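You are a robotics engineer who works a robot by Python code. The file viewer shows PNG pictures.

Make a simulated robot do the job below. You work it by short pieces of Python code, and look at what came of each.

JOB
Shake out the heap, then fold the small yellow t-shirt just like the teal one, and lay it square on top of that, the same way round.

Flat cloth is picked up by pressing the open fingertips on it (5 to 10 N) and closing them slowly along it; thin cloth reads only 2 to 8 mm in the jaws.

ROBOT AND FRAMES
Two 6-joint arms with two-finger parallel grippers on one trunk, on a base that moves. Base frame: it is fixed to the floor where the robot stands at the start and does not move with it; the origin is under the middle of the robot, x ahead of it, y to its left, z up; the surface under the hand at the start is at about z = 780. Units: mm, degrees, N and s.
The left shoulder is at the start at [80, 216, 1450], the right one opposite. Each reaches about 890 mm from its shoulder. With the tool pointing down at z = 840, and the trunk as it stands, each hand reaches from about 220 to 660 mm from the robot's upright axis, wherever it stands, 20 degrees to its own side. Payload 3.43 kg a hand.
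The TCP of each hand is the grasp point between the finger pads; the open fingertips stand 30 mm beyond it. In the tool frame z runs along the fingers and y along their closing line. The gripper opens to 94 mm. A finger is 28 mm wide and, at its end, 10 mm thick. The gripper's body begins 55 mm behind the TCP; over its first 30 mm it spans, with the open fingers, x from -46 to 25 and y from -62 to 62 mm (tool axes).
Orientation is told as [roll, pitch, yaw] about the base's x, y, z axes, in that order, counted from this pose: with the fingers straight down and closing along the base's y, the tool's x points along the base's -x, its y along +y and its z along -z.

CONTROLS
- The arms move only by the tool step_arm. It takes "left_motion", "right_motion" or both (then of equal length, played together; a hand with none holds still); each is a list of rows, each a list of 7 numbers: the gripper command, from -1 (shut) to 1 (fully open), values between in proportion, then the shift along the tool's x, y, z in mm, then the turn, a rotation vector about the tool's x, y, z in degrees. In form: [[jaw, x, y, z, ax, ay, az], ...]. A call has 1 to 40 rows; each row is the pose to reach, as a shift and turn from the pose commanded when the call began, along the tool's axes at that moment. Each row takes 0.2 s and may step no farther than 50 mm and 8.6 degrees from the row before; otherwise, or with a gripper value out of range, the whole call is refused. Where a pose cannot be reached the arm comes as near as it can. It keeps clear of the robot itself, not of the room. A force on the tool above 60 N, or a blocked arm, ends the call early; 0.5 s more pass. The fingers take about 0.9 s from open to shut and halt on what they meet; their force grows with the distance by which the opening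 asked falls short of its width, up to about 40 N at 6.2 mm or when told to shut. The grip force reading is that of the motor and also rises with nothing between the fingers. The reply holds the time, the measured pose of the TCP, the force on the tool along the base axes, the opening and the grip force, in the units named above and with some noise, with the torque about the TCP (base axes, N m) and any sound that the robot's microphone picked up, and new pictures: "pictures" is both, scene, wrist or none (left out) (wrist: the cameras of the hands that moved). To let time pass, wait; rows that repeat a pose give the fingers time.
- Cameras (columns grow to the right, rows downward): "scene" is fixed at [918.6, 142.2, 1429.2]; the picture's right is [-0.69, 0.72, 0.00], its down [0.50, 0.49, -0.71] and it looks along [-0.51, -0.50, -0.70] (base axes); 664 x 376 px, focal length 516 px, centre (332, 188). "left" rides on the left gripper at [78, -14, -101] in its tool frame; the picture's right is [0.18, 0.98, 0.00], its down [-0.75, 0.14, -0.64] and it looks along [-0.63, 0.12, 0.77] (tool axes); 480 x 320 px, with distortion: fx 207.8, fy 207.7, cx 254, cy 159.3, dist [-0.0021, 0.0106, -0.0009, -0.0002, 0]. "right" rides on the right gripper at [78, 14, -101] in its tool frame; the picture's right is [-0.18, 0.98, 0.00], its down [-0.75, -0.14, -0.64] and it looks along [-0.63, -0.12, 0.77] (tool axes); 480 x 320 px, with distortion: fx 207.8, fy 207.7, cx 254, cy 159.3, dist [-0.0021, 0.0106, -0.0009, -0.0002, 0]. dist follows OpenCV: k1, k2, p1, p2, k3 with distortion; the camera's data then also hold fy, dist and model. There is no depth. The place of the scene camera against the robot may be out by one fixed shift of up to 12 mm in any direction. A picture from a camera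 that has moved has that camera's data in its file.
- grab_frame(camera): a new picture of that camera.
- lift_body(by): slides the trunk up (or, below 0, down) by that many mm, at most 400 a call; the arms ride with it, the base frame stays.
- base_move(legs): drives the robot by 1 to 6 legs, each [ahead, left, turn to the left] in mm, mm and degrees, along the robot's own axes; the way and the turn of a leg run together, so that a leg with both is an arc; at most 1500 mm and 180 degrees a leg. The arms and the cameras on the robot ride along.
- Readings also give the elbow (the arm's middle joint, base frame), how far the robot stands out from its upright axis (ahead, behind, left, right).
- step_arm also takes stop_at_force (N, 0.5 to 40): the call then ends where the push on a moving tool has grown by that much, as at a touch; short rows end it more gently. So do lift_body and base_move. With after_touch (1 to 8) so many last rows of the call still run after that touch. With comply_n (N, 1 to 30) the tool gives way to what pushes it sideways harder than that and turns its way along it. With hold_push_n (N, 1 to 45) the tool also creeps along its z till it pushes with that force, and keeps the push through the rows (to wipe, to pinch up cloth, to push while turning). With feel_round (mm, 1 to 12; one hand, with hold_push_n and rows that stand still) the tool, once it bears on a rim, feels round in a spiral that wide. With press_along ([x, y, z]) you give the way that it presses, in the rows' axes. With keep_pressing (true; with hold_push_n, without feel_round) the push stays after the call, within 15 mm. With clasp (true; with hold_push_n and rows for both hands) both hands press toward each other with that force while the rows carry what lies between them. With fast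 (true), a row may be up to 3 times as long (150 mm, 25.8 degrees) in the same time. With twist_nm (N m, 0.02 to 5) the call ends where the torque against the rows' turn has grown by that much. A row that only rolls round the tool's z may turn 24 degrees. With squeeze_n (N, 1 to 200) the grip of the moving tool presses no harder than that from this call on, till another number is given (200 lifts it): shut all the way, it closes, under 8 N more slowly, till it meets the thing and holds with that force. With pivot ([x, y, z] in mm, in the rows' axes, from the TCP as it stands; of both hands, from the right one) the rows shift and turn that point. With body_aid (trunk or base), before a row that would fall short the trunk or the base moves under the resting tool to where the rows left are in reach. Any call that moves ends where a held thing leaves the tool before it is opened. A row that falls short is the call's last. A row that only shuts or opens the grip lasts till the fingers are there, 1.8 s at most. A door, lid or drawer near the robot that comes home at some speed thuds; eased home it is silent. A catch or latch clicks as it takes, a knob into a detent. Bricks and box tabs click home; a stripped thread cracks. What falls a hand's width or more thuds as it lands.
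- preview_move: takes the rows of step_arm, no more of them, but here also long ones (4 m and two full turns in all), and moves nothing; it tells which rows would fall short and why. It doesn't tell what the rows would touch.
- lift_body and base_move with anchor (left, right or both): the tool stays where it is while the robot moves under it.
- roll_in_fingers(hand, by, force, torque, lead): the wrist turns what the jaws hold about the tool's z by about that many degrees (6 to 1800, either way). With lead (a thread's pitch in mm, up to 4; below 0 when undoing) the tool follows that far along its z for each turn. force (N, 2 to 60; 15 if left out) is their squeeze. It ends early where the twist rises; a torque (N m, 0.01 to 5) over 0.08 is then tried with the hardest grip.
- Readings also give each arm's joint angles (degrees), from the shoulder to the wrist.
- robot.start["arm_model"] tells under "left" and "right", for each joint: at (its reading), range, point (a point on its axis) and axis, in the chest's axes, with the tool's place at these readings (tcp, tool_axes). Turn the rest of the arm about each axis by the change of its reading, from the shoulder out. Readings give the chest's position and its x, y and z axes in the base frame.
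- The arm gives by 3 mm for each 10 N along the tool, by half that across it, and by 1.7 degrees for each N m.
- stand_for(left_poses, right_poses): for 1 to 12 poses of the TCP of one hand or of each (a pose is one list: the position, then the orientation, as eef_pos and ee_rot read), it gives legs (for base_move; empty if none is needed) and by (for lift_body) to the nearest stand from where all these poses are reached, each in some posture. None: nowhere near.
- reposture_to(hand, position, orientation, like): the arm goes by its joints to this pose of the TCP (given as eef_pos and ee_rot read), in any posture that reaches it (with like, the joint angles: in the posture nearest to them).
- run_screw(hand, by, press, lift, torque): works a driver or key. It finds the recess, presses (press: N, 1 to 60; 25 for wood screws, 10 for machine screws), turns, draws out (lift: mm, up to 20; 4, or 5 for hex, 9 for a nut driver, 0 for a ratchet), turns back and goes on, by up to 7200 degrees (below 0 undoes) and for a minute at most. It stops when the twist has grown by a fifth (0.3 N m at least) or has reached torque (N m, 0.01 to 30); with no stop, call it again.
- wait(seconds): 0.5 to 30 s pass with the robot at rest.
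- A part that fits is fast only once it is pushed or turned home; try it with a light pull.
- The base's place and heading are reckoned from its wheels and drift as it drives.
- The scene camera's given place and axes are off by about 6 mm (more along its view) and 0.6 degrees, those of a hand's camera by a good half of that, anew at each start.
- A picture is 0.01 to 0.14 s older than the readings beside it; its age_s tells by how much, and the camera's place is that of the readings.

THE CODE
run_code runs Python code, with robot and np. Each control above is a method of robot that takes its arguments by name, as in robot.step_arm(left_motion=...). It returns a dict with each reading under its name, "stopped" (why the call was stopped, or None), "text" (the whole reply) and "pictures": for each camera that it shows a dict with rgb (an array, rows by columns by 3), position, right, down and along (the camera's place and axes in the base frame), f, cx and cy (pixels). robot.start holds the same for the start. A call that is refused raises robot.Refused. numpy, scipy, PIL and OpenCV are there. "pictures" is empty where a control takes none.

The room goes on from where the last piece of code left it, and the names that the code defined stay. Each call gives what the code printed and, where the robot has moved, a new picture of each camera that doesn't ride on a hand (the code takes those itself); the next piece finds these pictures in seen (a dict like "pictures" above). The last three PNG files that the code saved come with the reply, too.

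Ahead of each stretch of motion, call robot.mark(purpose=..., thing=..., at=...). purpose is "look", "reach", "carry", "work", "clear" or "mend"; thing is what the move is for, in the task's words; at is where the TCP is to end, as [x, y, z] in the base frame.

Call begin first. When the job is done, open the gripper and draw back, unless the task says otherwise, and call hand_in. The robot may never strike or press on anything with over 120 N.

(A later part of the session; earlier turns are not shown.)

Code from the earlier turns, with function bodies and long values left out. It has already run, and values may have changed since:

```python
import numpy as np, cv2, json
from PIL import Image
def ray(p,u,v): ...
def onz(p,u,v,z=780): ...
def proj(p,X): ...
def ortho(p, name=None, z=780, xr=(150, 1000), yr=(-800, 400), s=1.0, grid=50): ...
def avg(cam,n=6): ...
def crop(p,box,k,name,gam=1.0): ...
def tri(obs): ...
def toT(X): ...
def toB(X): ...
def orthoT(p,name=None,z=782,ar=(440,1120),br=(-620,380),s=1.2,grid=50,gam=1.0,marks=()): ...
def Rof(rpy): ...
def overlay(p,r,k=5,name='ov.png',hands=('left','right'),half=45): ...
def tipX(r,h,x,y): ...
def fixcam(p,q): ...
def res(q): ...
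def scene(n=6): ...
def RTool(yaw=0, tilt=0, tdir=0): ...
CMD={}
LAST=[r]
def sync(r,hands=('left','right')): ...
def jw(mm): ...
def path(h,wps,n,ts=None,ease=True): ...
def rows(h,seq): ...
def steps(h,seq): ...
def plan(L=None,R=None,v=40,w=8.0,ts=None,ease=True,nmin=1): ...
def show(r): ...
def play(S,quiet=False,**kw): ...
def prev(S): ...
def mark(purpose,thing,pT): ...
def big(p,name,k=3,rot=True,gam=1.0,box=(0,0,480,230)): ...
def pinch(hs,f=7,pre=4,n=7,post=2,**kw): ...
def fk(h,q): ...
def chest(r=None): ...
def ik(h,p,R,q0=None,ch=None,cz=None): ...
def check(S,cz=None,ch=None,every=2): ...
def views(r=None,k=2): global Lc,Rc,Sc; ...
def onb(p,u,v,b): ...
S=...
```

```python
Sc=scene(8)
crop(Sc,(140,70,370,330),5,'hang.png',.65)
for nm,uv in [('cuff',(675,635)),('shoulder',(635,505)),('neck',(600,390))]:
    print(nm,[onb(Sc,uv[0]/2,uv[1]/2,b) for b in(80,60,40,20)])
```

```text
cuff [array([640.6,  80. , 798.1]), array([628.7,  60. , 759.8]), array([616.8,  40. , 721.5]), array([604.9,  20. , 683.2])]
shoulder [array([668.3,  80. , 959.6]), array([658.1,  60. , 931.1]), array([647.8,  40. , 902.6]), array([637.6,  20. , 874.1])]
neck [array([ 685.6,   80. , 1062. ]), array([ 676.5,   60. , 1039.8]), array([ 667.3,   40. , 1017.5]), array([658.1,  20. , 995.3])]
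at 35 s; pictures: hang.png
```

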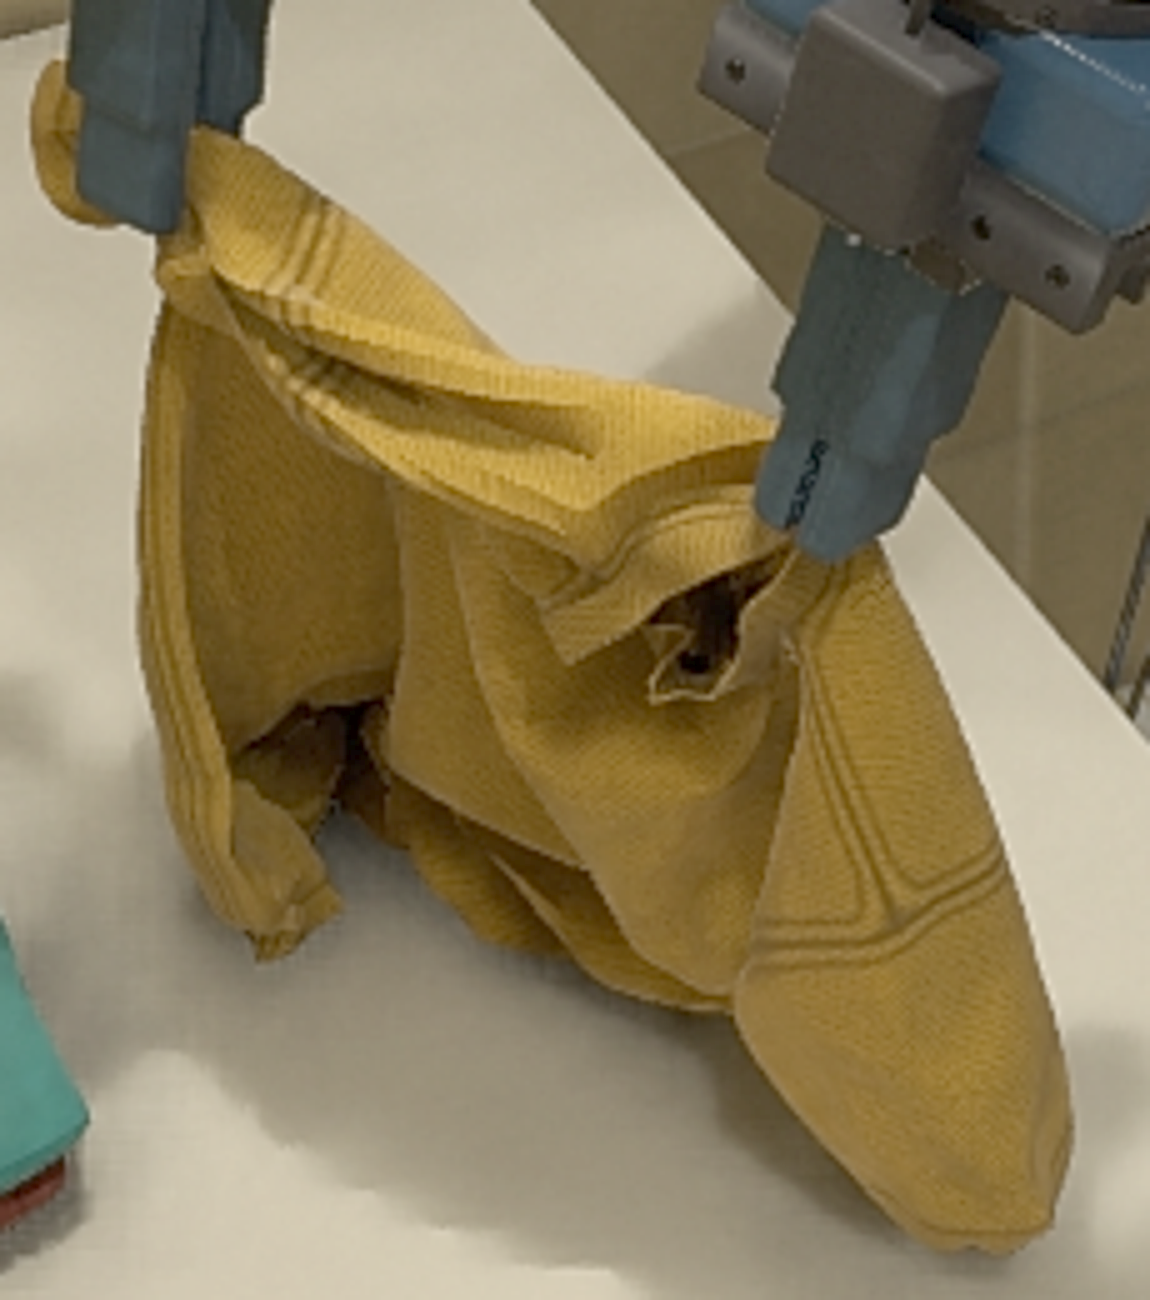

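```python
S=plan(L=[([600,10,1060],RTool(10,22,-15),-1),([690,-65,945],RTool(0,12,-15),-1),([775,-120,832],RTool(-3,0),-1)],
       R=[([635,-195,1060],RTool(100,20,25),-1),([705,-275,945],RTool(92,12,15),-1),([770,-335,828],RTool(85,0),-1)],ts=[.28,.65,1],v=25)
check(S);print(len(S['left']))
mark("work","lay the shoulders of the yellow t-shirt out",[775,-120,832])
r=play(S)
views()
```

```text
left err [0 0 0 0 0 0 0 0 0 0 0 0 0 0 0] 
  min [ -25.1  -18.9    0.    55.6   -1.9 -110.9   22.2] max [ -9.8  23.6   0.  145.1   0.  -79.2  32.7]
right err [0 0 0 0 0 0 0 0 0 0 0 0 0 0 0] 
  min [ -29.1   -7.5    0.    69.3   -2.4 -110.2  -87.2] max [ -1.5  13.9   0.  135.2   1.1 -83.2 -73.2]
arm gap [217 216 217 219 223 224 223 220 217 217 216 216 215 215 215]
28
left T [ 775.7 -120.8  829. ] cmd [ 775. -120.  832.] F [0.5 0.5 0.5] w 1.9 g 40.1 q [-25.   23.6   0.   55.1  -0.3 -78.7  22.3]
right T [ 770.  -335.4  825.6] cmd [ 770. -335.  828.] F [-1.7  0.8 -1. ] w 7.0 g 6.0 q [ -1.9  14.2   0.   68.5  -0.2 -82.9 -83.2]
t 41.2 stopped None chest 1450.0
at 43 s; pictures: scene, hands.png, scene2.png
```

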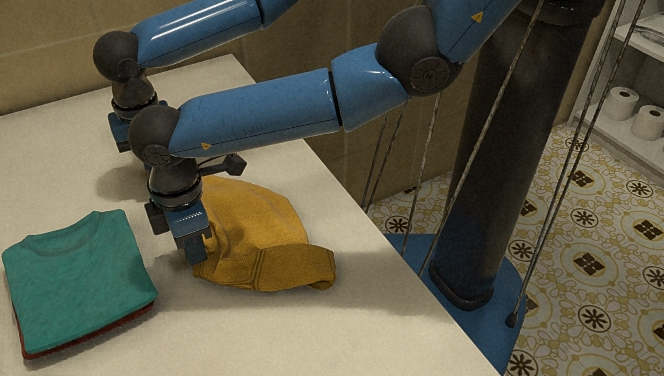

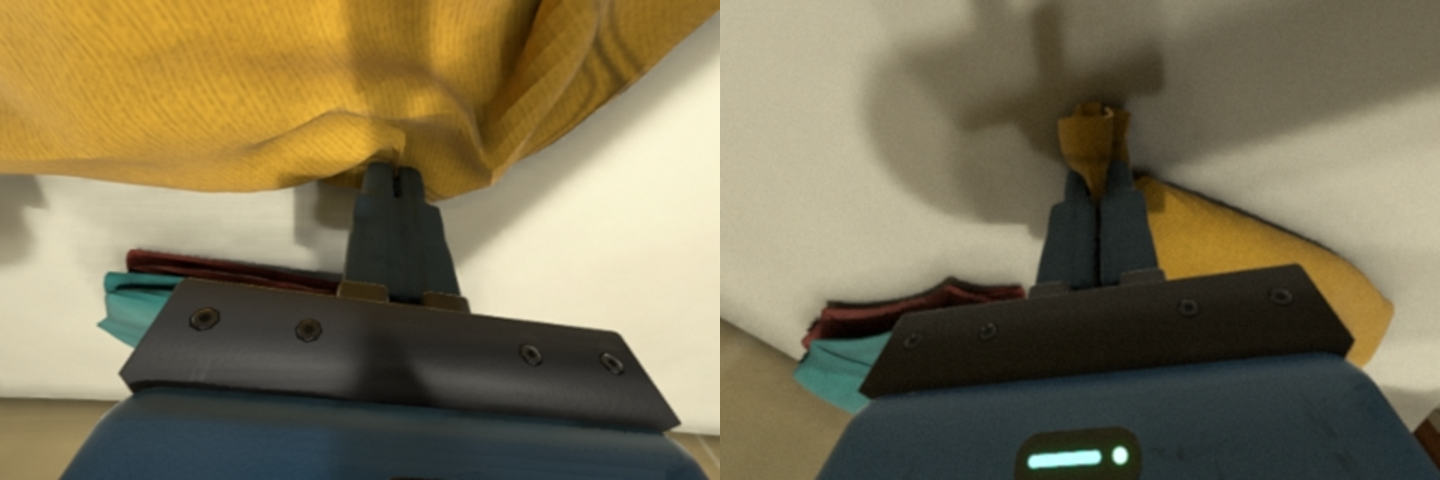

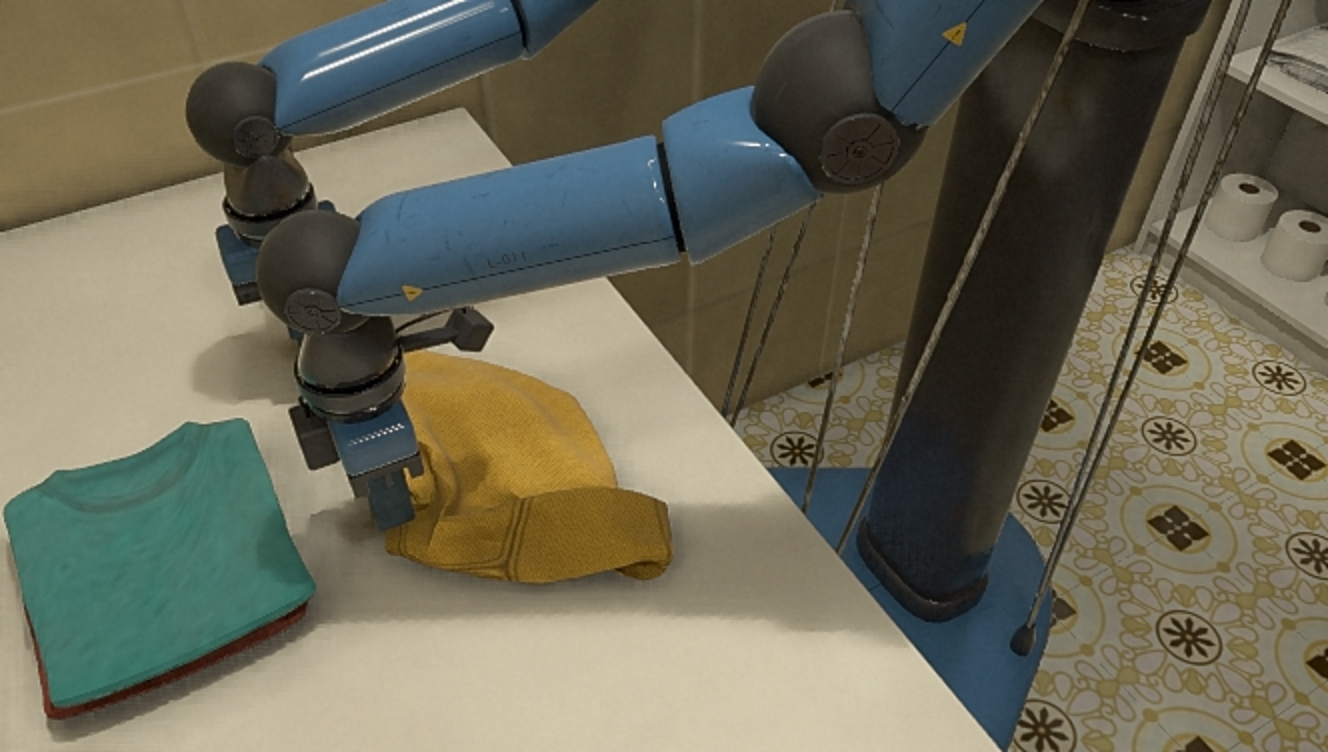

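```python
# the cloth's load on the arm is nil; told pose sits 3 mm under the command
S=plan(L=[(None,None,jw(36))],R=[(None,None,jw(40))],nmin=1)
mark("reach","shoulders of the yellow t-shirt",[700,0,925])
S2={h:S[h] for h in S}
save={h:list(CMD[h]) for h in CMD}
for h in S: CMD[h]=list(S[h][-1])
T=plan(L=[([772,-115,890],RTool(-8),jw(36)),([700,0,925],RTool(-49),jw(44))],R=[([770,-333,885],RTool(86),jw(40)),([770,-290,925],RTool(90),jw(44))],ts=[.4,1],v=30)
CMD.update(save)
S={h:S[h]+T[h] for h in S}
r=play(S)
views()
orthoT(Sc,'o.png',z=795,ar=(540,880),br=(-400,130),s=2.5,gam=.75)
```

```text
left T [700.7  -0.6 922. ] cmd [700.   0. 925.] F [-0.4 -0.1 -0.7] w 45.0 g 0.1 q [ -13.     2.8    0.   100.5   -0.3 -103.4  -35.9]
right T [ 770.3 -290.6  922.1] cmd [ 770. -290.  925.] F [-0.5 -0.5 -1.4] w 43.0 g 0.0 q [  -7.8   13.4    0.    87.1   -0.2 -100.7  -82.2]
t 47.0 stopped None chest 1450.0
at 47 s; pictures: scene, hands.png, scene2.png, o.png
```

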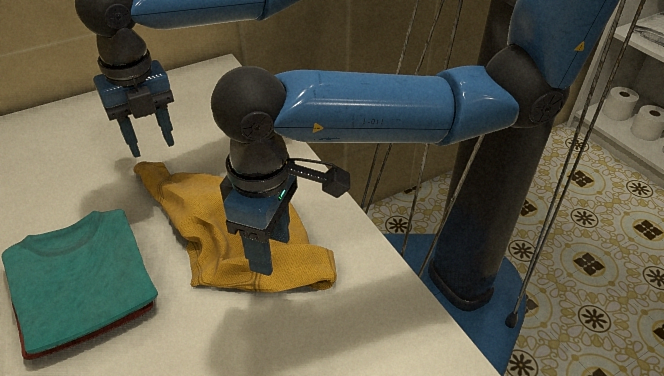

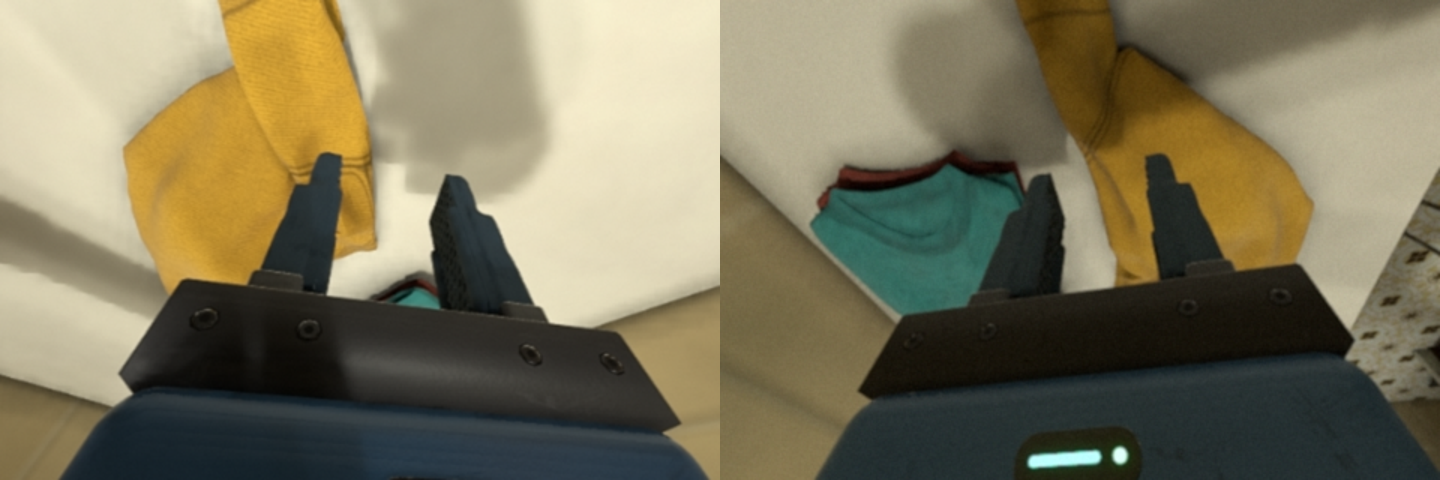

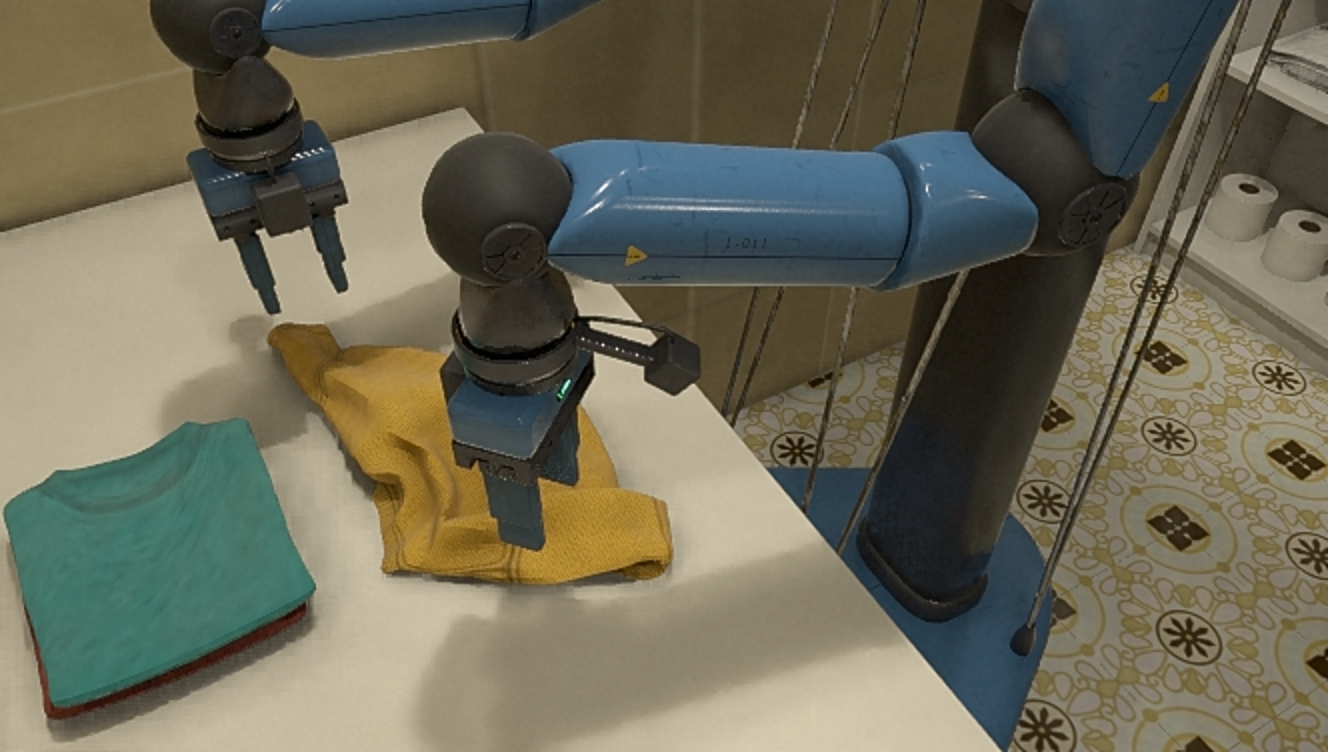

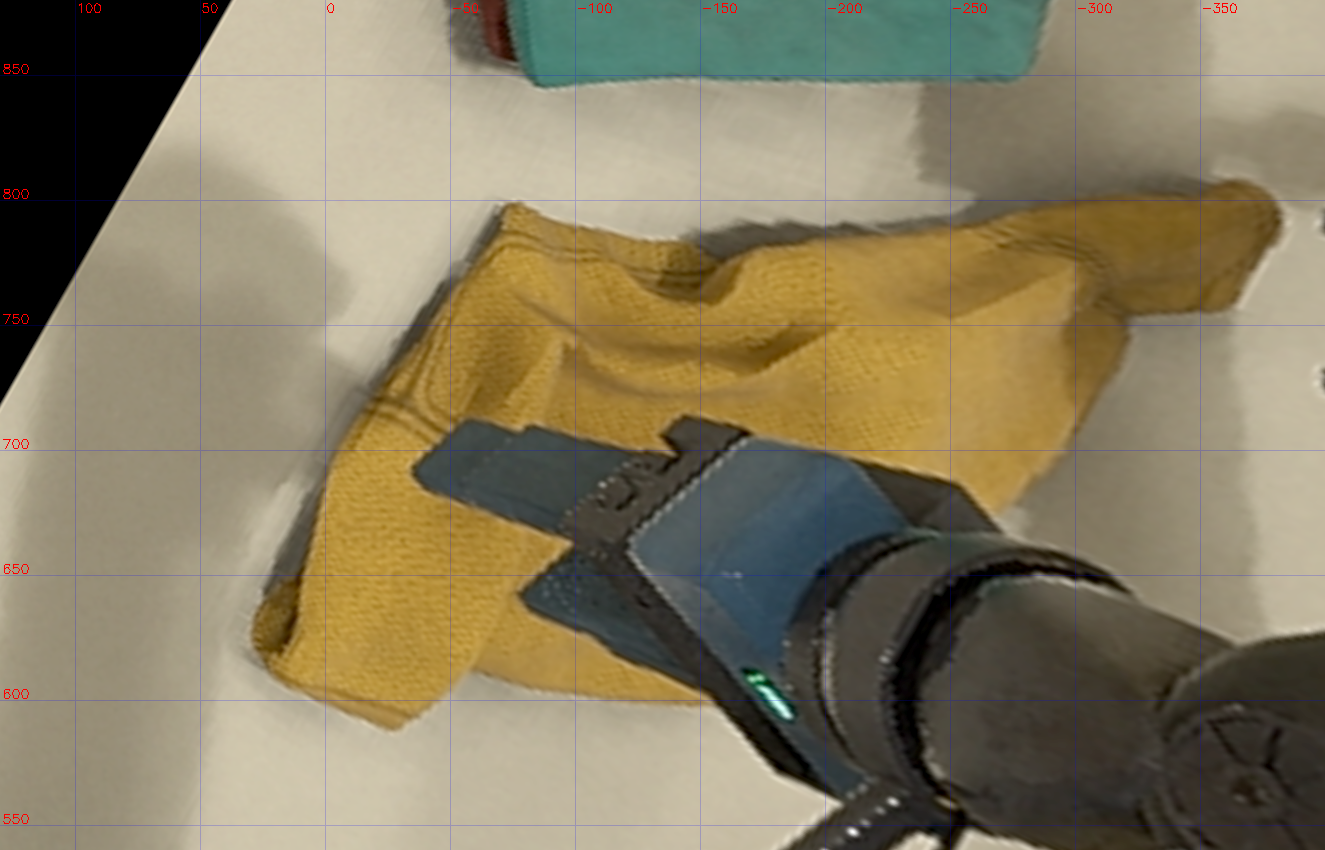

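```python
Lc=avg('left',8);Rc=avg('right',8)
a=orthoT(Lc,None,z=795,ar=(580,820),br=(-150,60),s=3.3,grid=20);b=orthoT(Rc,None,z=795,ar=(640,880),br=(-390,-170),s=3.3,grid=20,gam=.65)
Image.fromarray(np.hstack([a,b])).save('o2.png')
crop(Rc,(170,0,340,200),6,'r.png',.65)
crop(Sc,(120,150,260,300),7,'s.png',.75)
```

```text
at 47 s; pictures: o2.png, r.png, s.png
```

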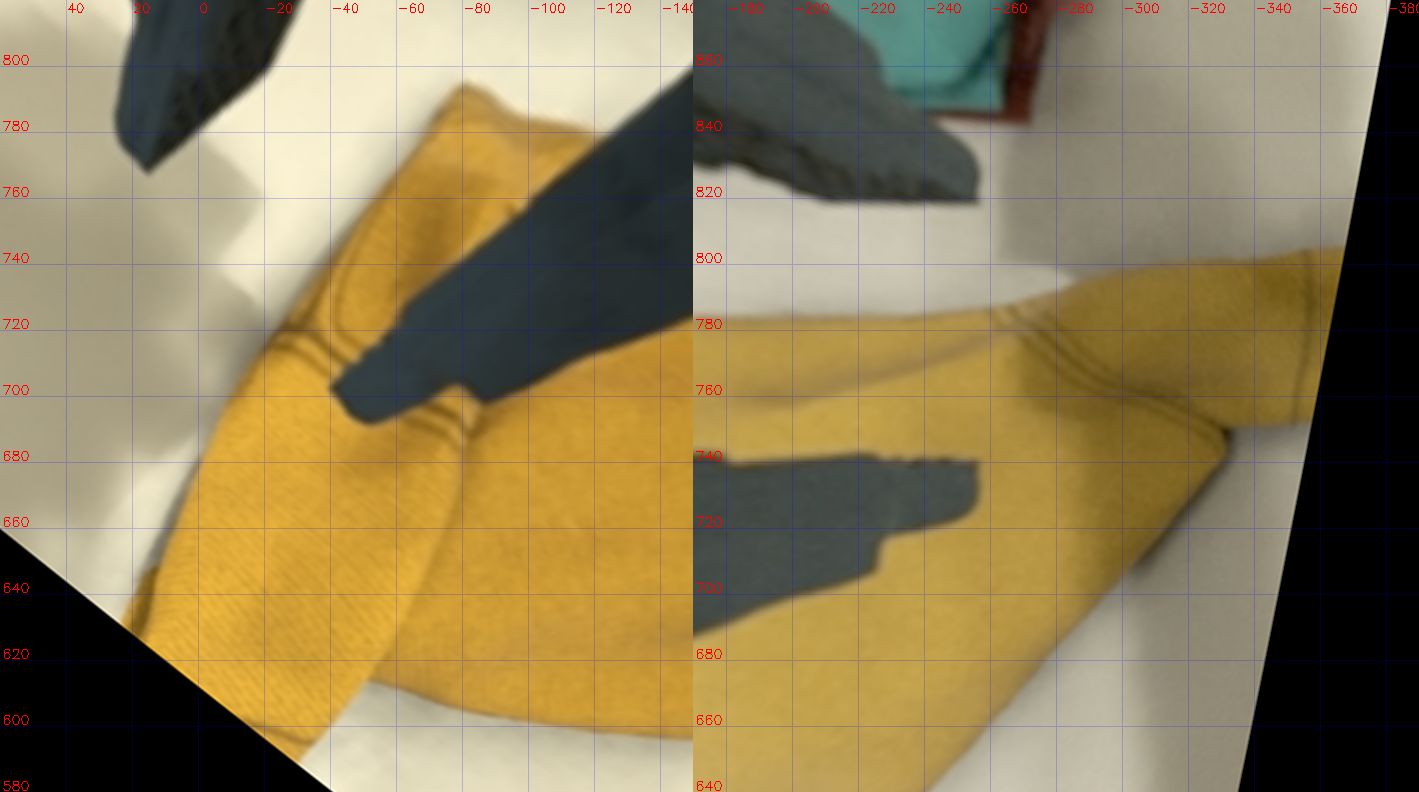

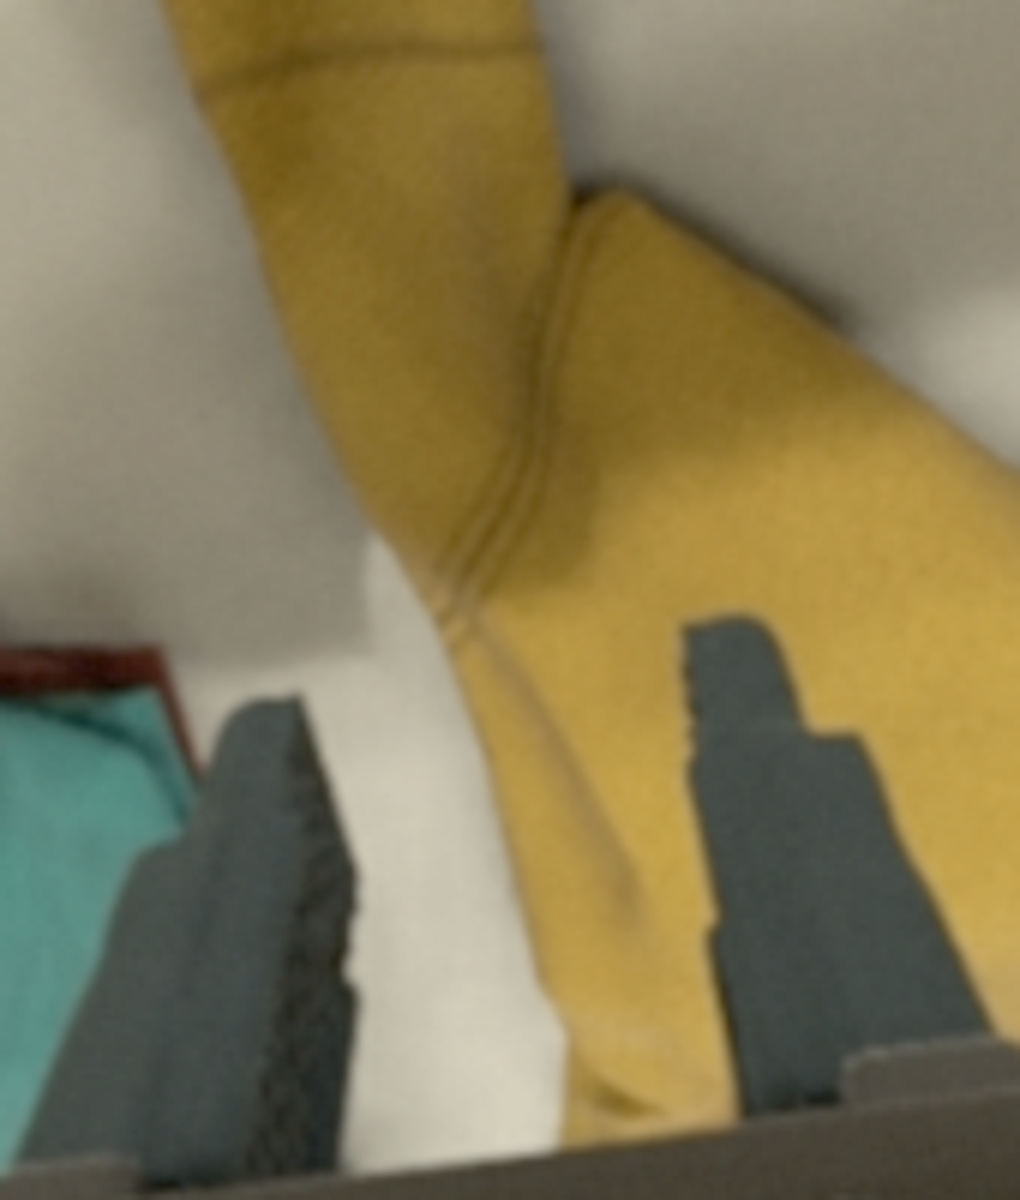

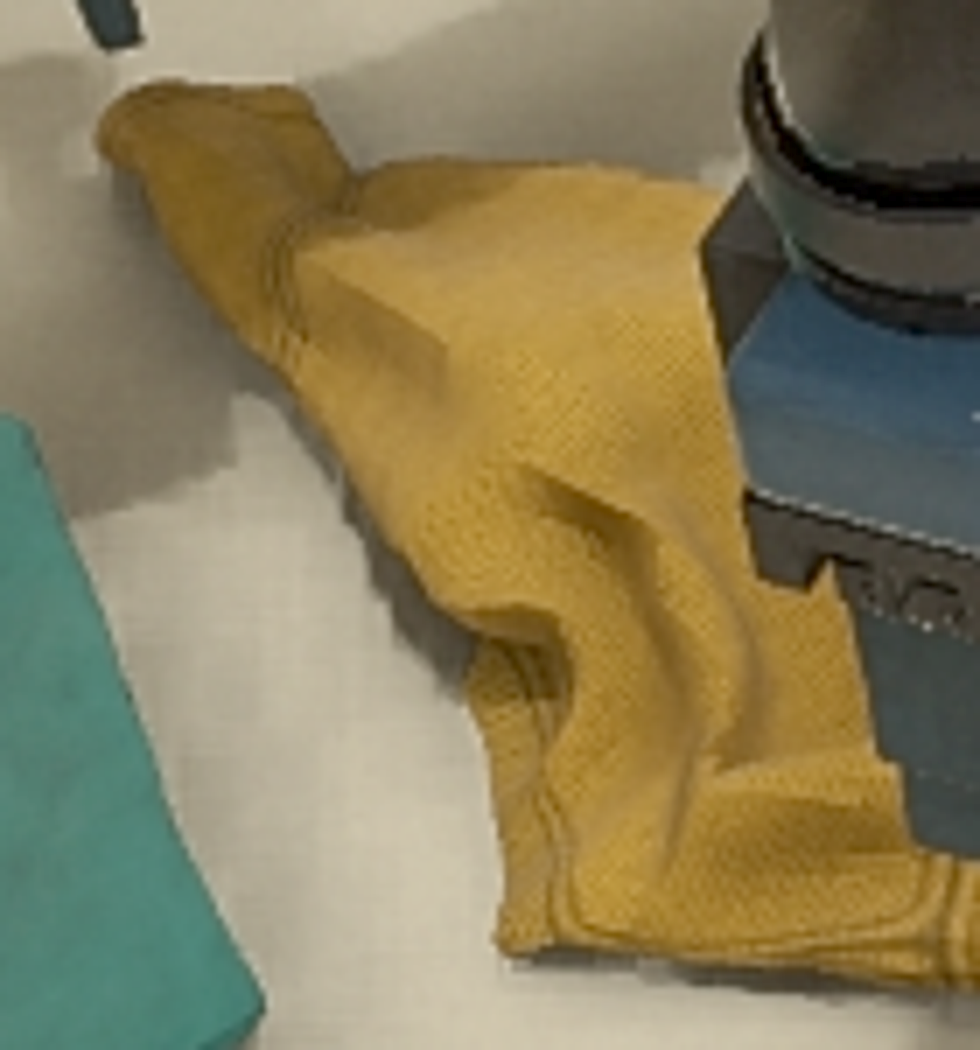

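```python
def sp(u,v): return (Sc,120+u/7-.5,150+v/7-.5)
def rp(u,v): return (Rc,170+u/6-.5,v/6-.5)
for nm,obs in [('rim seam',[sp(285,368),rp(447,618)]),('seam bend',[sp(280,265),rp(530,455)]),('armpit',[sp(352,180),rp(578,200)])]:
    X,e=tri(obs);print(nm,toT(X),np.array(e))
pl=proj(Lc,toB([722,-35,795]));print(pl)
X,e=tri([sp(935,955),(Lc,*pl)]);print('L sh',toT(X),np.array(e))
pl=proj(Lc,toB([795,-80,795]))
X,e=tri([sp(503,950),(Lc,*pl)]);print('L neck',toT(X),np.array(e))
```

```text
rim seam [ 787.3 -265.6  792.1] [1.5 1.5]
seam bend [ 771.9 -295.5  797. ] [8.1 8.1]
armpit [ 751.4 -330.2  786. ] [2.2 2.2]
[241.2 112.8]
L sh [721.1 -33.2 792.4] [3. 3.]
L neck [798.3 -81.5 788.5] [2. 2.]
at 47 s; pictures: none, as the robot has not moved
```

```python
sync(LAST[0])
mark("reach","shoulders of the yellow t-shirt",[722,-34,813])
S=plan(L=[([720,-32,860],RTool(-34),jw(36)),([722,-34,819],RTool(-32),jw(36))],R=[([733,-244,865],RTool(92),jw(30)),([729,-238,819],RTool(92),jw(30))],ts=[.62,1],v=28)
r=play(S)
mark("work","roll out the right shoulder of the yellow t-shirt",[690,-245,813])
pL,RL,jL=CMD['left'];pR,RR,jR=CMD['right']
n0=4;n=7
S={'left':[(pL,RL,jL)]*n0+[(pL,RL,jw(w)) for w in(31,26,21,16,0,0,0)],
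   'right':[(pR,RR,jR)]*n0+[(pR+np.array([-40,-6,0])*(i+1)/n,RR,jR) for i in range(n)]}
r=play(S,hold_push_n=6)
mark("reach","right shoulder of the yellow t-shirt",[770,-262,870])
S=plan(R=[(CMD['right'][0]+[6,0,38],None,jw(32)),([765,-262,885],RTool(92),jw(38))],ts=[.4,1],v=28)
r=play(S)
views()
a=orthoT(Rc,None,z=790,ar=(660,850),br=(-370,-130),s=3.3,grid=20,gam=.65);b=orthoT(Sc,None,z=790,ar=(660,850),br=(-370,-130),s=3.3,grid=20,gam=.7)
Image.fromarray(np.hstack([a,b])).save('o2.png')
```

```text
left T [721.3 -34.  819.4] cmd [722. -34. 819.] F [ 0.  -0.4 -0.4] w 36.0 g 0.0 q [-16.8   8.5   0.   74.9   0.1 -83.4 -14.9]
right T [ 728.7 -237.7  821.3] cmd [ 729. -238.  819.] F [-2.   0.   5.8] w 30.0 g 0.5 q [-15.7   9.6   0.   73.8   0.2 -83.5 -76.7]
t 48.6 stopped None chest 1450.2
left T [722.2 -34.2 812.4] cmd [722.2 -34.2 812.4] F [ 0.7 -1.2  5.5] w 3.1 g 4.6 q [-16.7   9.1   0.   72.9   0.4 -82.1 -15.1]
right T [ 689.3 -243.5  821.1] cmd [ 689.3 -243.5  821.1] F [0.3 1.9 5.3] w 29.8 g 0.2 q [-16.4   2.8   0.   82.3   0.2 -84.8 -75.9]
t 51.3 stopped None chest 1450.0
left T [722.2 -34.3 812.4] cmd [722.2 -34.2 812.4] F [ 1.  -0.1  4.9] w 3.1 g 4.4 q [-16.7   9.1   0.   73.    0.3 -82.2 -15.1]
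right T [ 764.6 -261.9  883.1] cmd [ 765. -262.  885.] F [-1.8 -0.4 -1.4] w 37.9 g 0.1 q [-11.5  13.2   0.   80.3  -0.1 -93.7 -81.2]
t 53.1 stopped None chest 1450.0
at 53 s; pictures: scene, hands.png, scene2.png, o2.png
```

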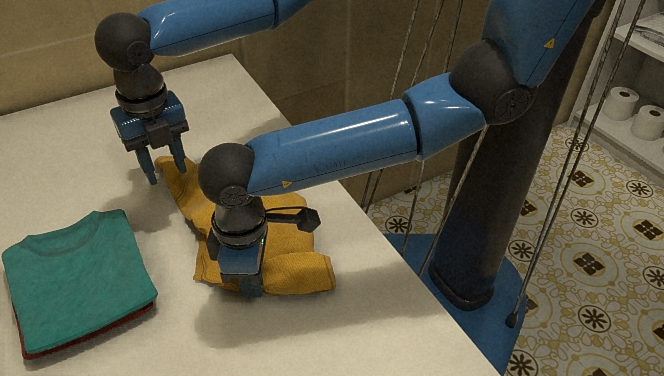

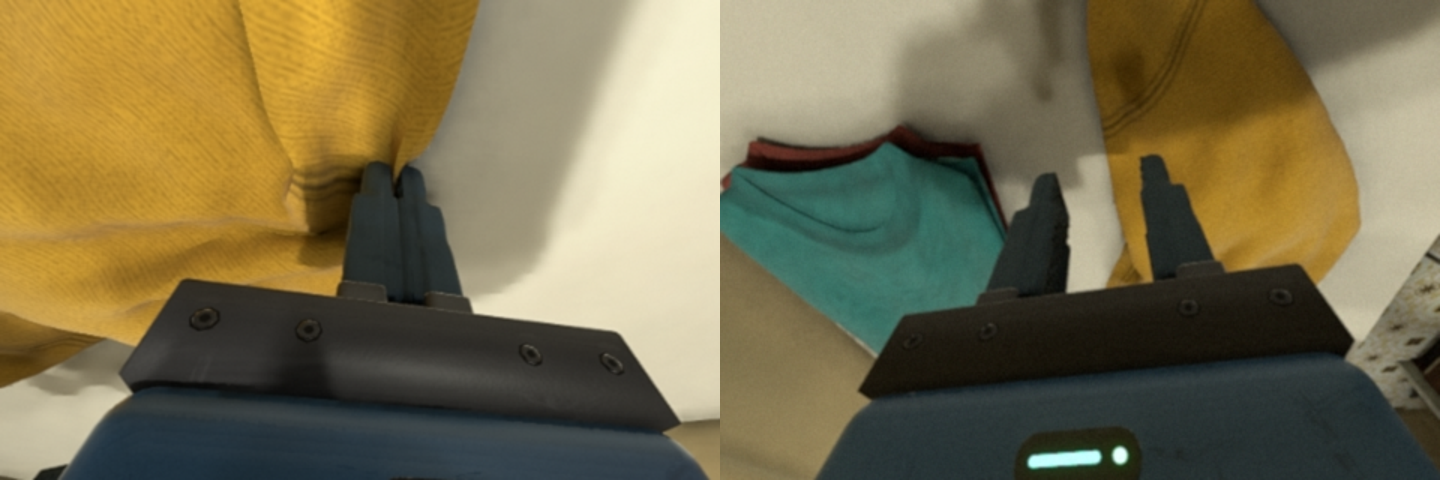

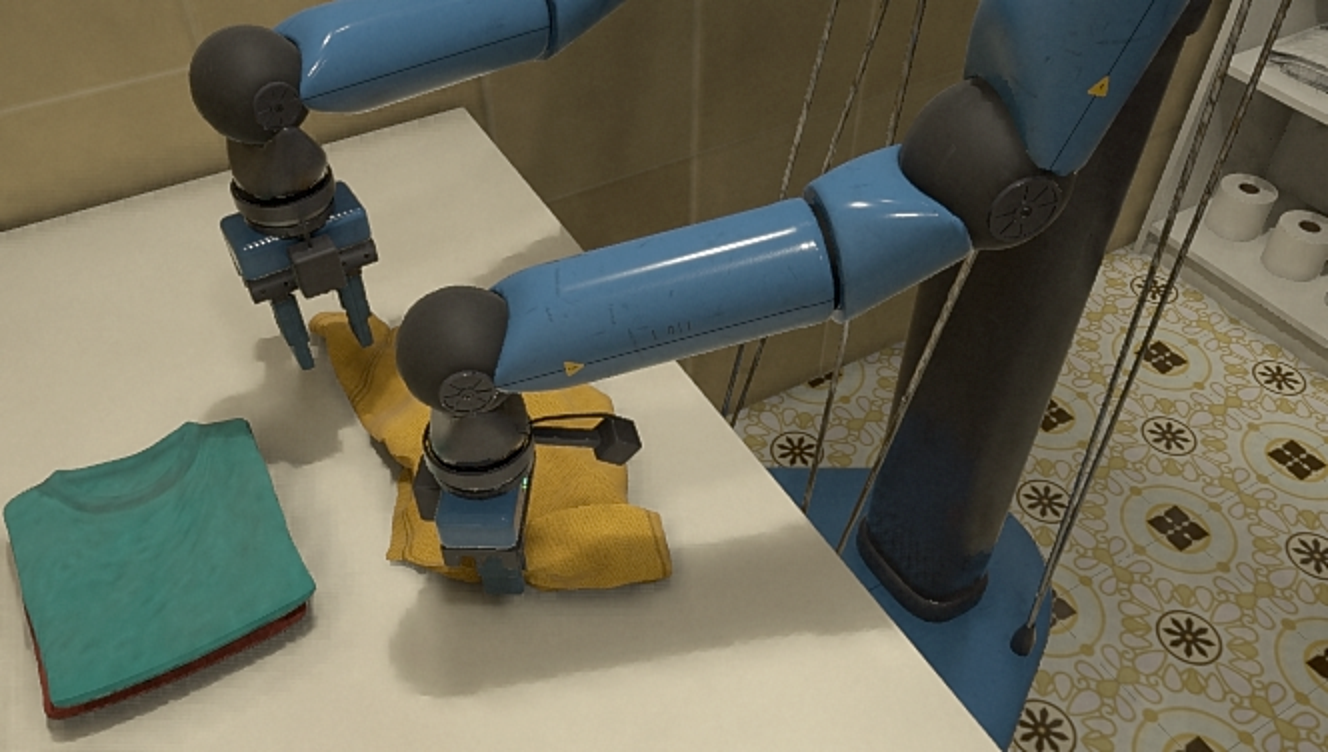

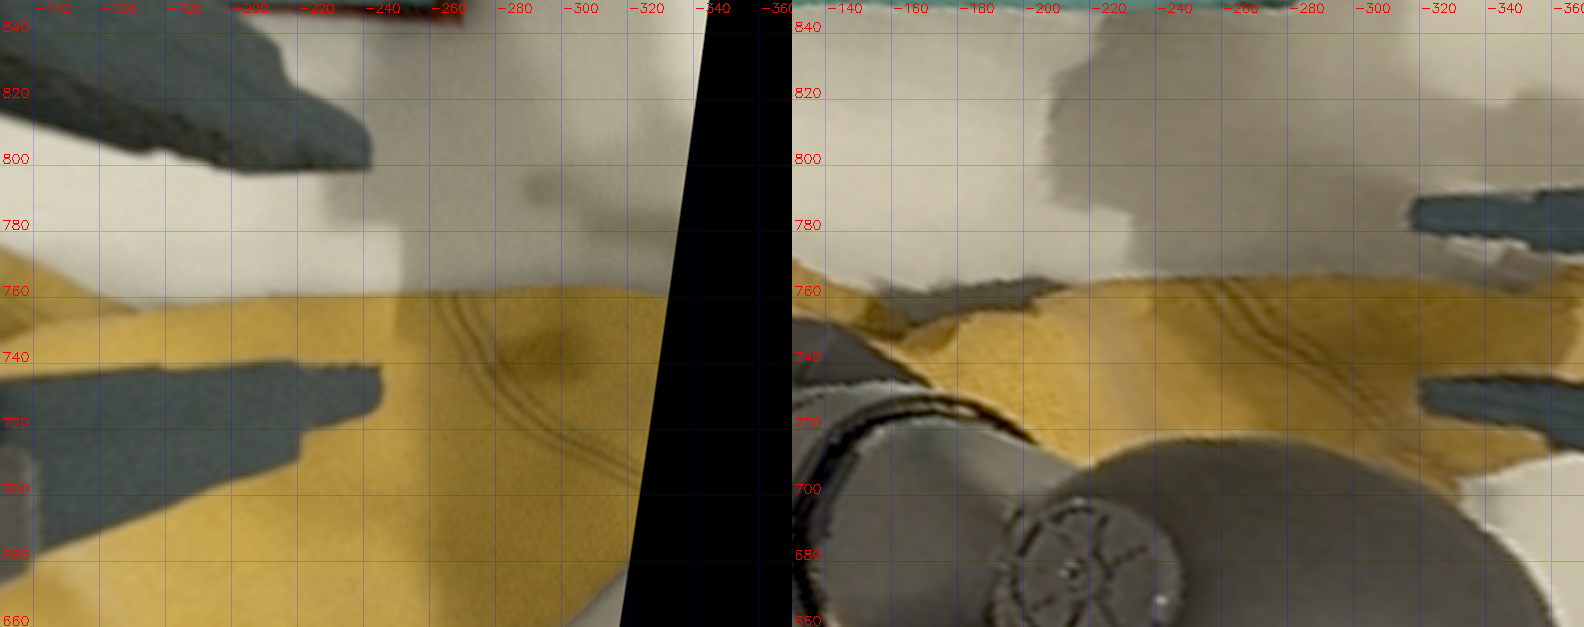

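```python
S=plan(R=[([760,-257,821],RTool(92),jw(30))],v=22)
r=play(S)
pR,RR,jR=CMD['right']
r=play({'right':[(pR,RR,jR)]*4},hold_push_n=6)
```

```text
left T [722.2 -34.3 812.4] cmd [722.2 -34.2 812.4] F [0.8 0.  5.3] w 3.1 g 3.9 q [-16.7   9.1   0.   72.9   0.3 -82.2 -15.1]
right T [ 759.3 -256.6  818.8] cmd [ 760. -257.  821.] F [ 0.1 -0.5 -0.4] w 28.9 g 0.0 q [-12.4  14.4   0.   66.9  -0.2 -81.5 -80.3]
t 54.6 stopped None chest 1450.0
left T [722.  -34.2 812.4] cmd [722.2 -34.2 812.4] F [ 2.  -0.   4.5] w 3.1 g 4.4 q [-16.7   9.1   0.   72.9   0.3 -82.1 -15.1]
right T [ 759.  -256.7  813.2] cmd [ 759.  -256.7  813.2] F [-1.3  1.   6.8] w 29.1 g 0.0 q [-12.4  14.8   0.   65.2  -0.2 -80.3 -80.3]
t 55.6 stopped None chest 1450.2
at 56 s; pictures: scene
```

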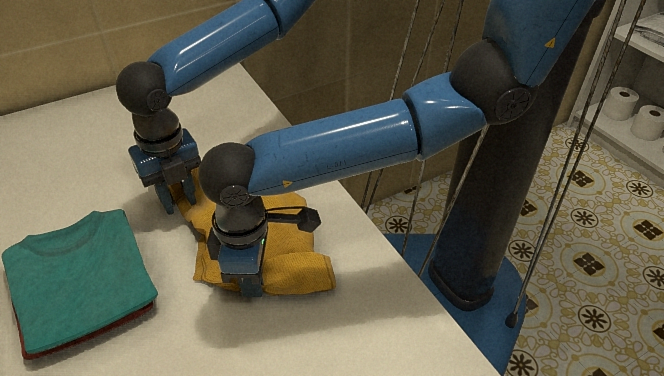

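```python
pR,RR,jR=CMD['right']
r=play({'right':[(pR,RR,jw(w)) for w in(22,15,0,0)]},hold_push_n=6)
S=plan(L=[([724,-34,890],RTool(-42),-1),([745,-24,1070],RTool(-72,22,-12),-1),([775,-18,1250],RTool(-90,48,-8),-1)],
       R=[([758,-259,890],RTool(92),-1),([760,-264,1070],RTool(90,22,12),-1),([775,-266,1250],RTool(90,48,8),-1)],ts=[.2,.6,1],v=38)
check(S);print(len(S['left']))
if r['right_gripper_width']>1.5:
    mark("work","shake out the yellow t-shirt",[775,-18,1250])
    r=play(S)
views()
```

```text
left T [722.1 -34.3 812.4] cmd [722.2 -34.2 812.4] F [1.2 0.1 4.7] w 3.1 g 4.6 q [-16.7   9.1   0.   72.9   0.3 -82.1 -15. ]
right T [ 759.3 -256.8  813.3] cmd [ 759.3 -256.8  813.3] F [-3.1 -1.1  5.9] w 2.2 g 40.3 q [-12.3  14.8   0.   65.3   0.  -80.4 -80.5]
t 57.8 stopped None chest 1450.0
left err [0 0 0 0 0 0 0 0 0] 
  min [ -17.4    4.6    0.    75.8   -6.3 -108.1  -78.6] max [-15.8  16.1   0.  139.8   0.3 -84.7 -16.9]
right err [0 0 0 0 0 0 0 0 0] 
  min [ -11.9    7.     0.    69.    -2.7 -108.3  -80.5] max [-10.8  15.7   0.  140.6   0.5 -83.1 -79.2]
arm gap [226 227 230 238 249 253 257 260 261]
16
left T [ 773.4  -18.9 1247.6] cmd [ 775.  -18. 1250.] F [ 1.9 -1.4 -3.4] w 2.2 g 39.7 q [ -16.2   15.5    0.   140.4   -7.1 -108.2  -78.5]
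right T [ 775.8 -264.4 1247.8] cmd [ 775. -266. 1250.] F [-0.7 -1.5 -2.6] w 2.1 g 40.2 q [ -12.3   15.6    0.   140.4   -3.3 -108.3  -80.6]
t 61.6 stopped None chest 1450.0
at 63 s; pictures: scene, hands.png, scene2.png
```

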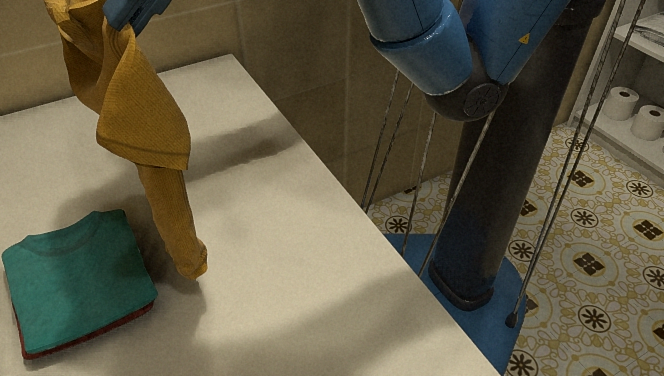

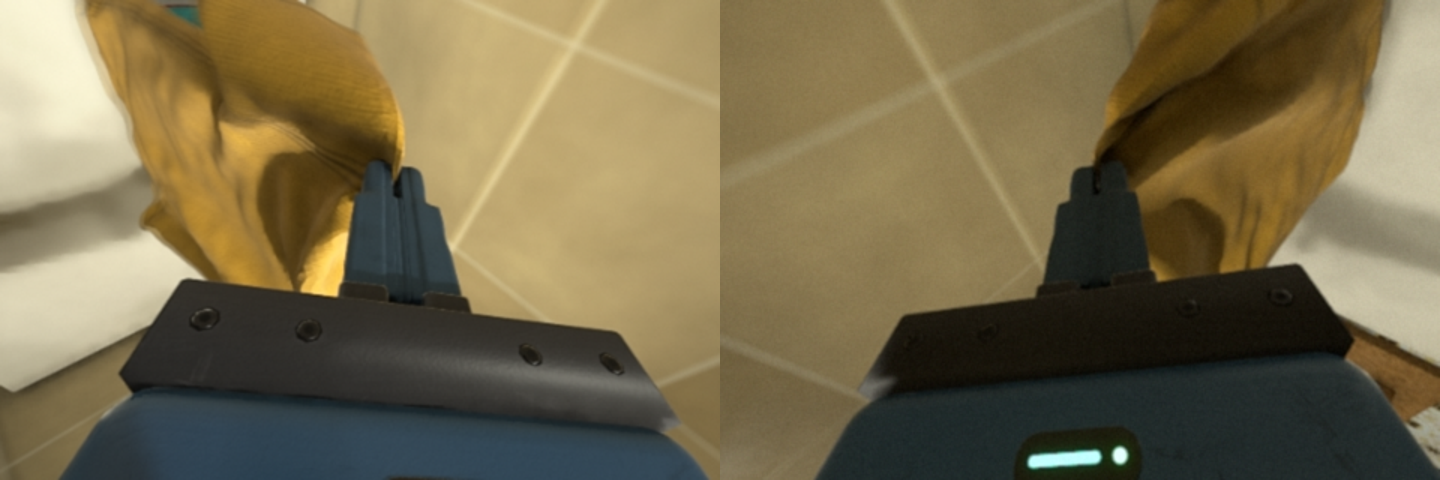

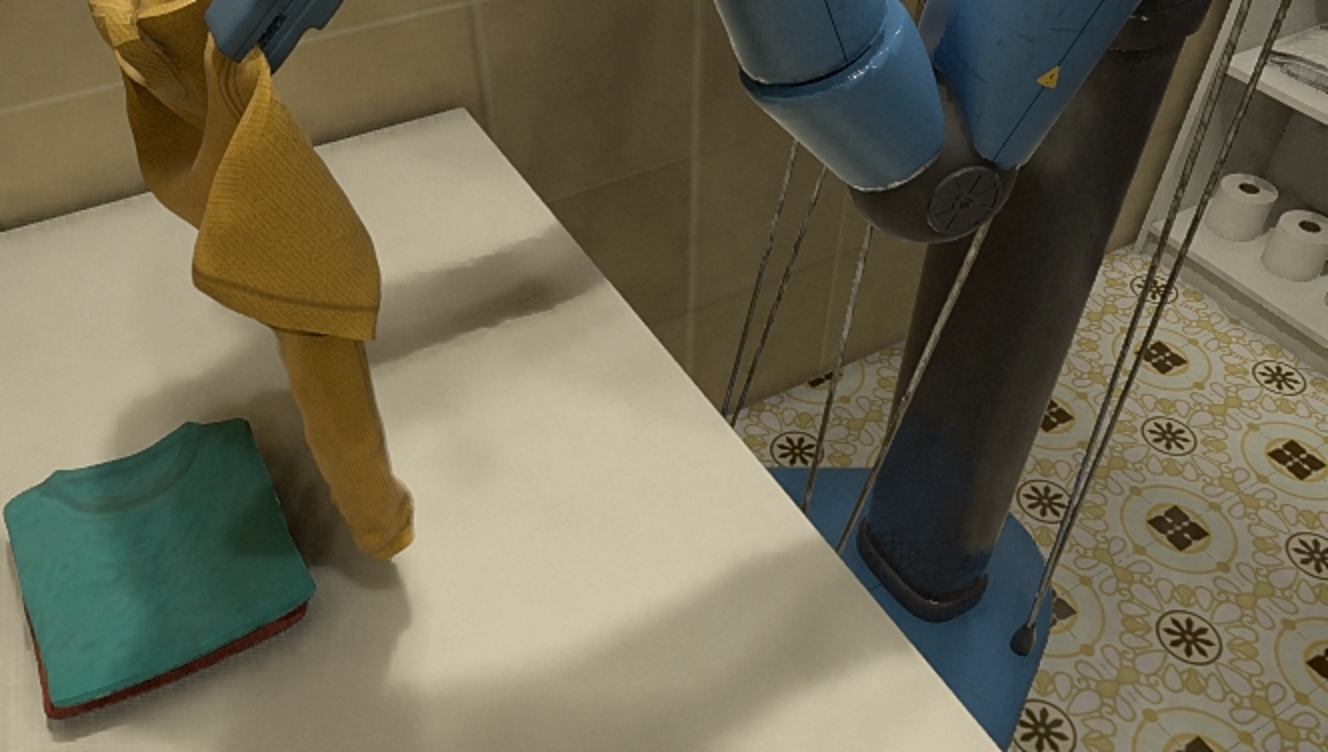

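```python
for nm,uv in [('hem L',(392,558)),('hem L2',(412,520)),('cuff',(375,338)),('cuff far',(197,285))]:
    print(nm,[onb(Sc,uv[0]/2,uv[1]/2,b) for b in(40,0,-30,-60,-90)])
Lc=avg('left',6);Rc=avg('right',6);Sc=scene(6)
crop(Lc,(20,0,300,220),4,'l.png',.8);crop(Rc,(220,0,480,220),4,'r.png',.65);crop(Sc,(30,0,230,290),4,'s.png',.7)
print(Lc['position'],toT(Lc['position']),toT(Rc['position']))
```

```text
hem L [array([800.5,  40. , 951.6]), array([796.6,   0. , 900. ]), array([793.7, -30. , 861.2]), array([790.8, -60. , 822.5]), array([787.9, -90. , 783.8])]
hem L2 [array([784.5,  40. , 975.7]), array([778.9,   0. , 926.6]), array([774.7, -30. , 889.9]), array([770.5, -60. , 853.1]), array([766.3, -90. , 816.3])]
cuff [array([ 778.4,   40. , 1107.4]), array([ 772.2,    0. , 1072.7]), array([ 767.5,  -30. , 1046.7]), array([ 762.8,  -60. , 1020.7]), array([758.1, -90. , 994.6])]
cuff far [array([ 840.1,   40. , 1164.2]), array([ 840.5,    0. , 1135.6]), array([ 840.8,  -30. , 1114.2]), array([ 841.2,  -60. , 1092.8]), array([ 841.5,  -90. , 1071.4])]
[ 683.6 -131.1 1297.1] [ 692.7   68.1 1297.1] [ 694.4 -350.8 1298.4]
at 63 s; pictures: l.png, r.png, s.png
```

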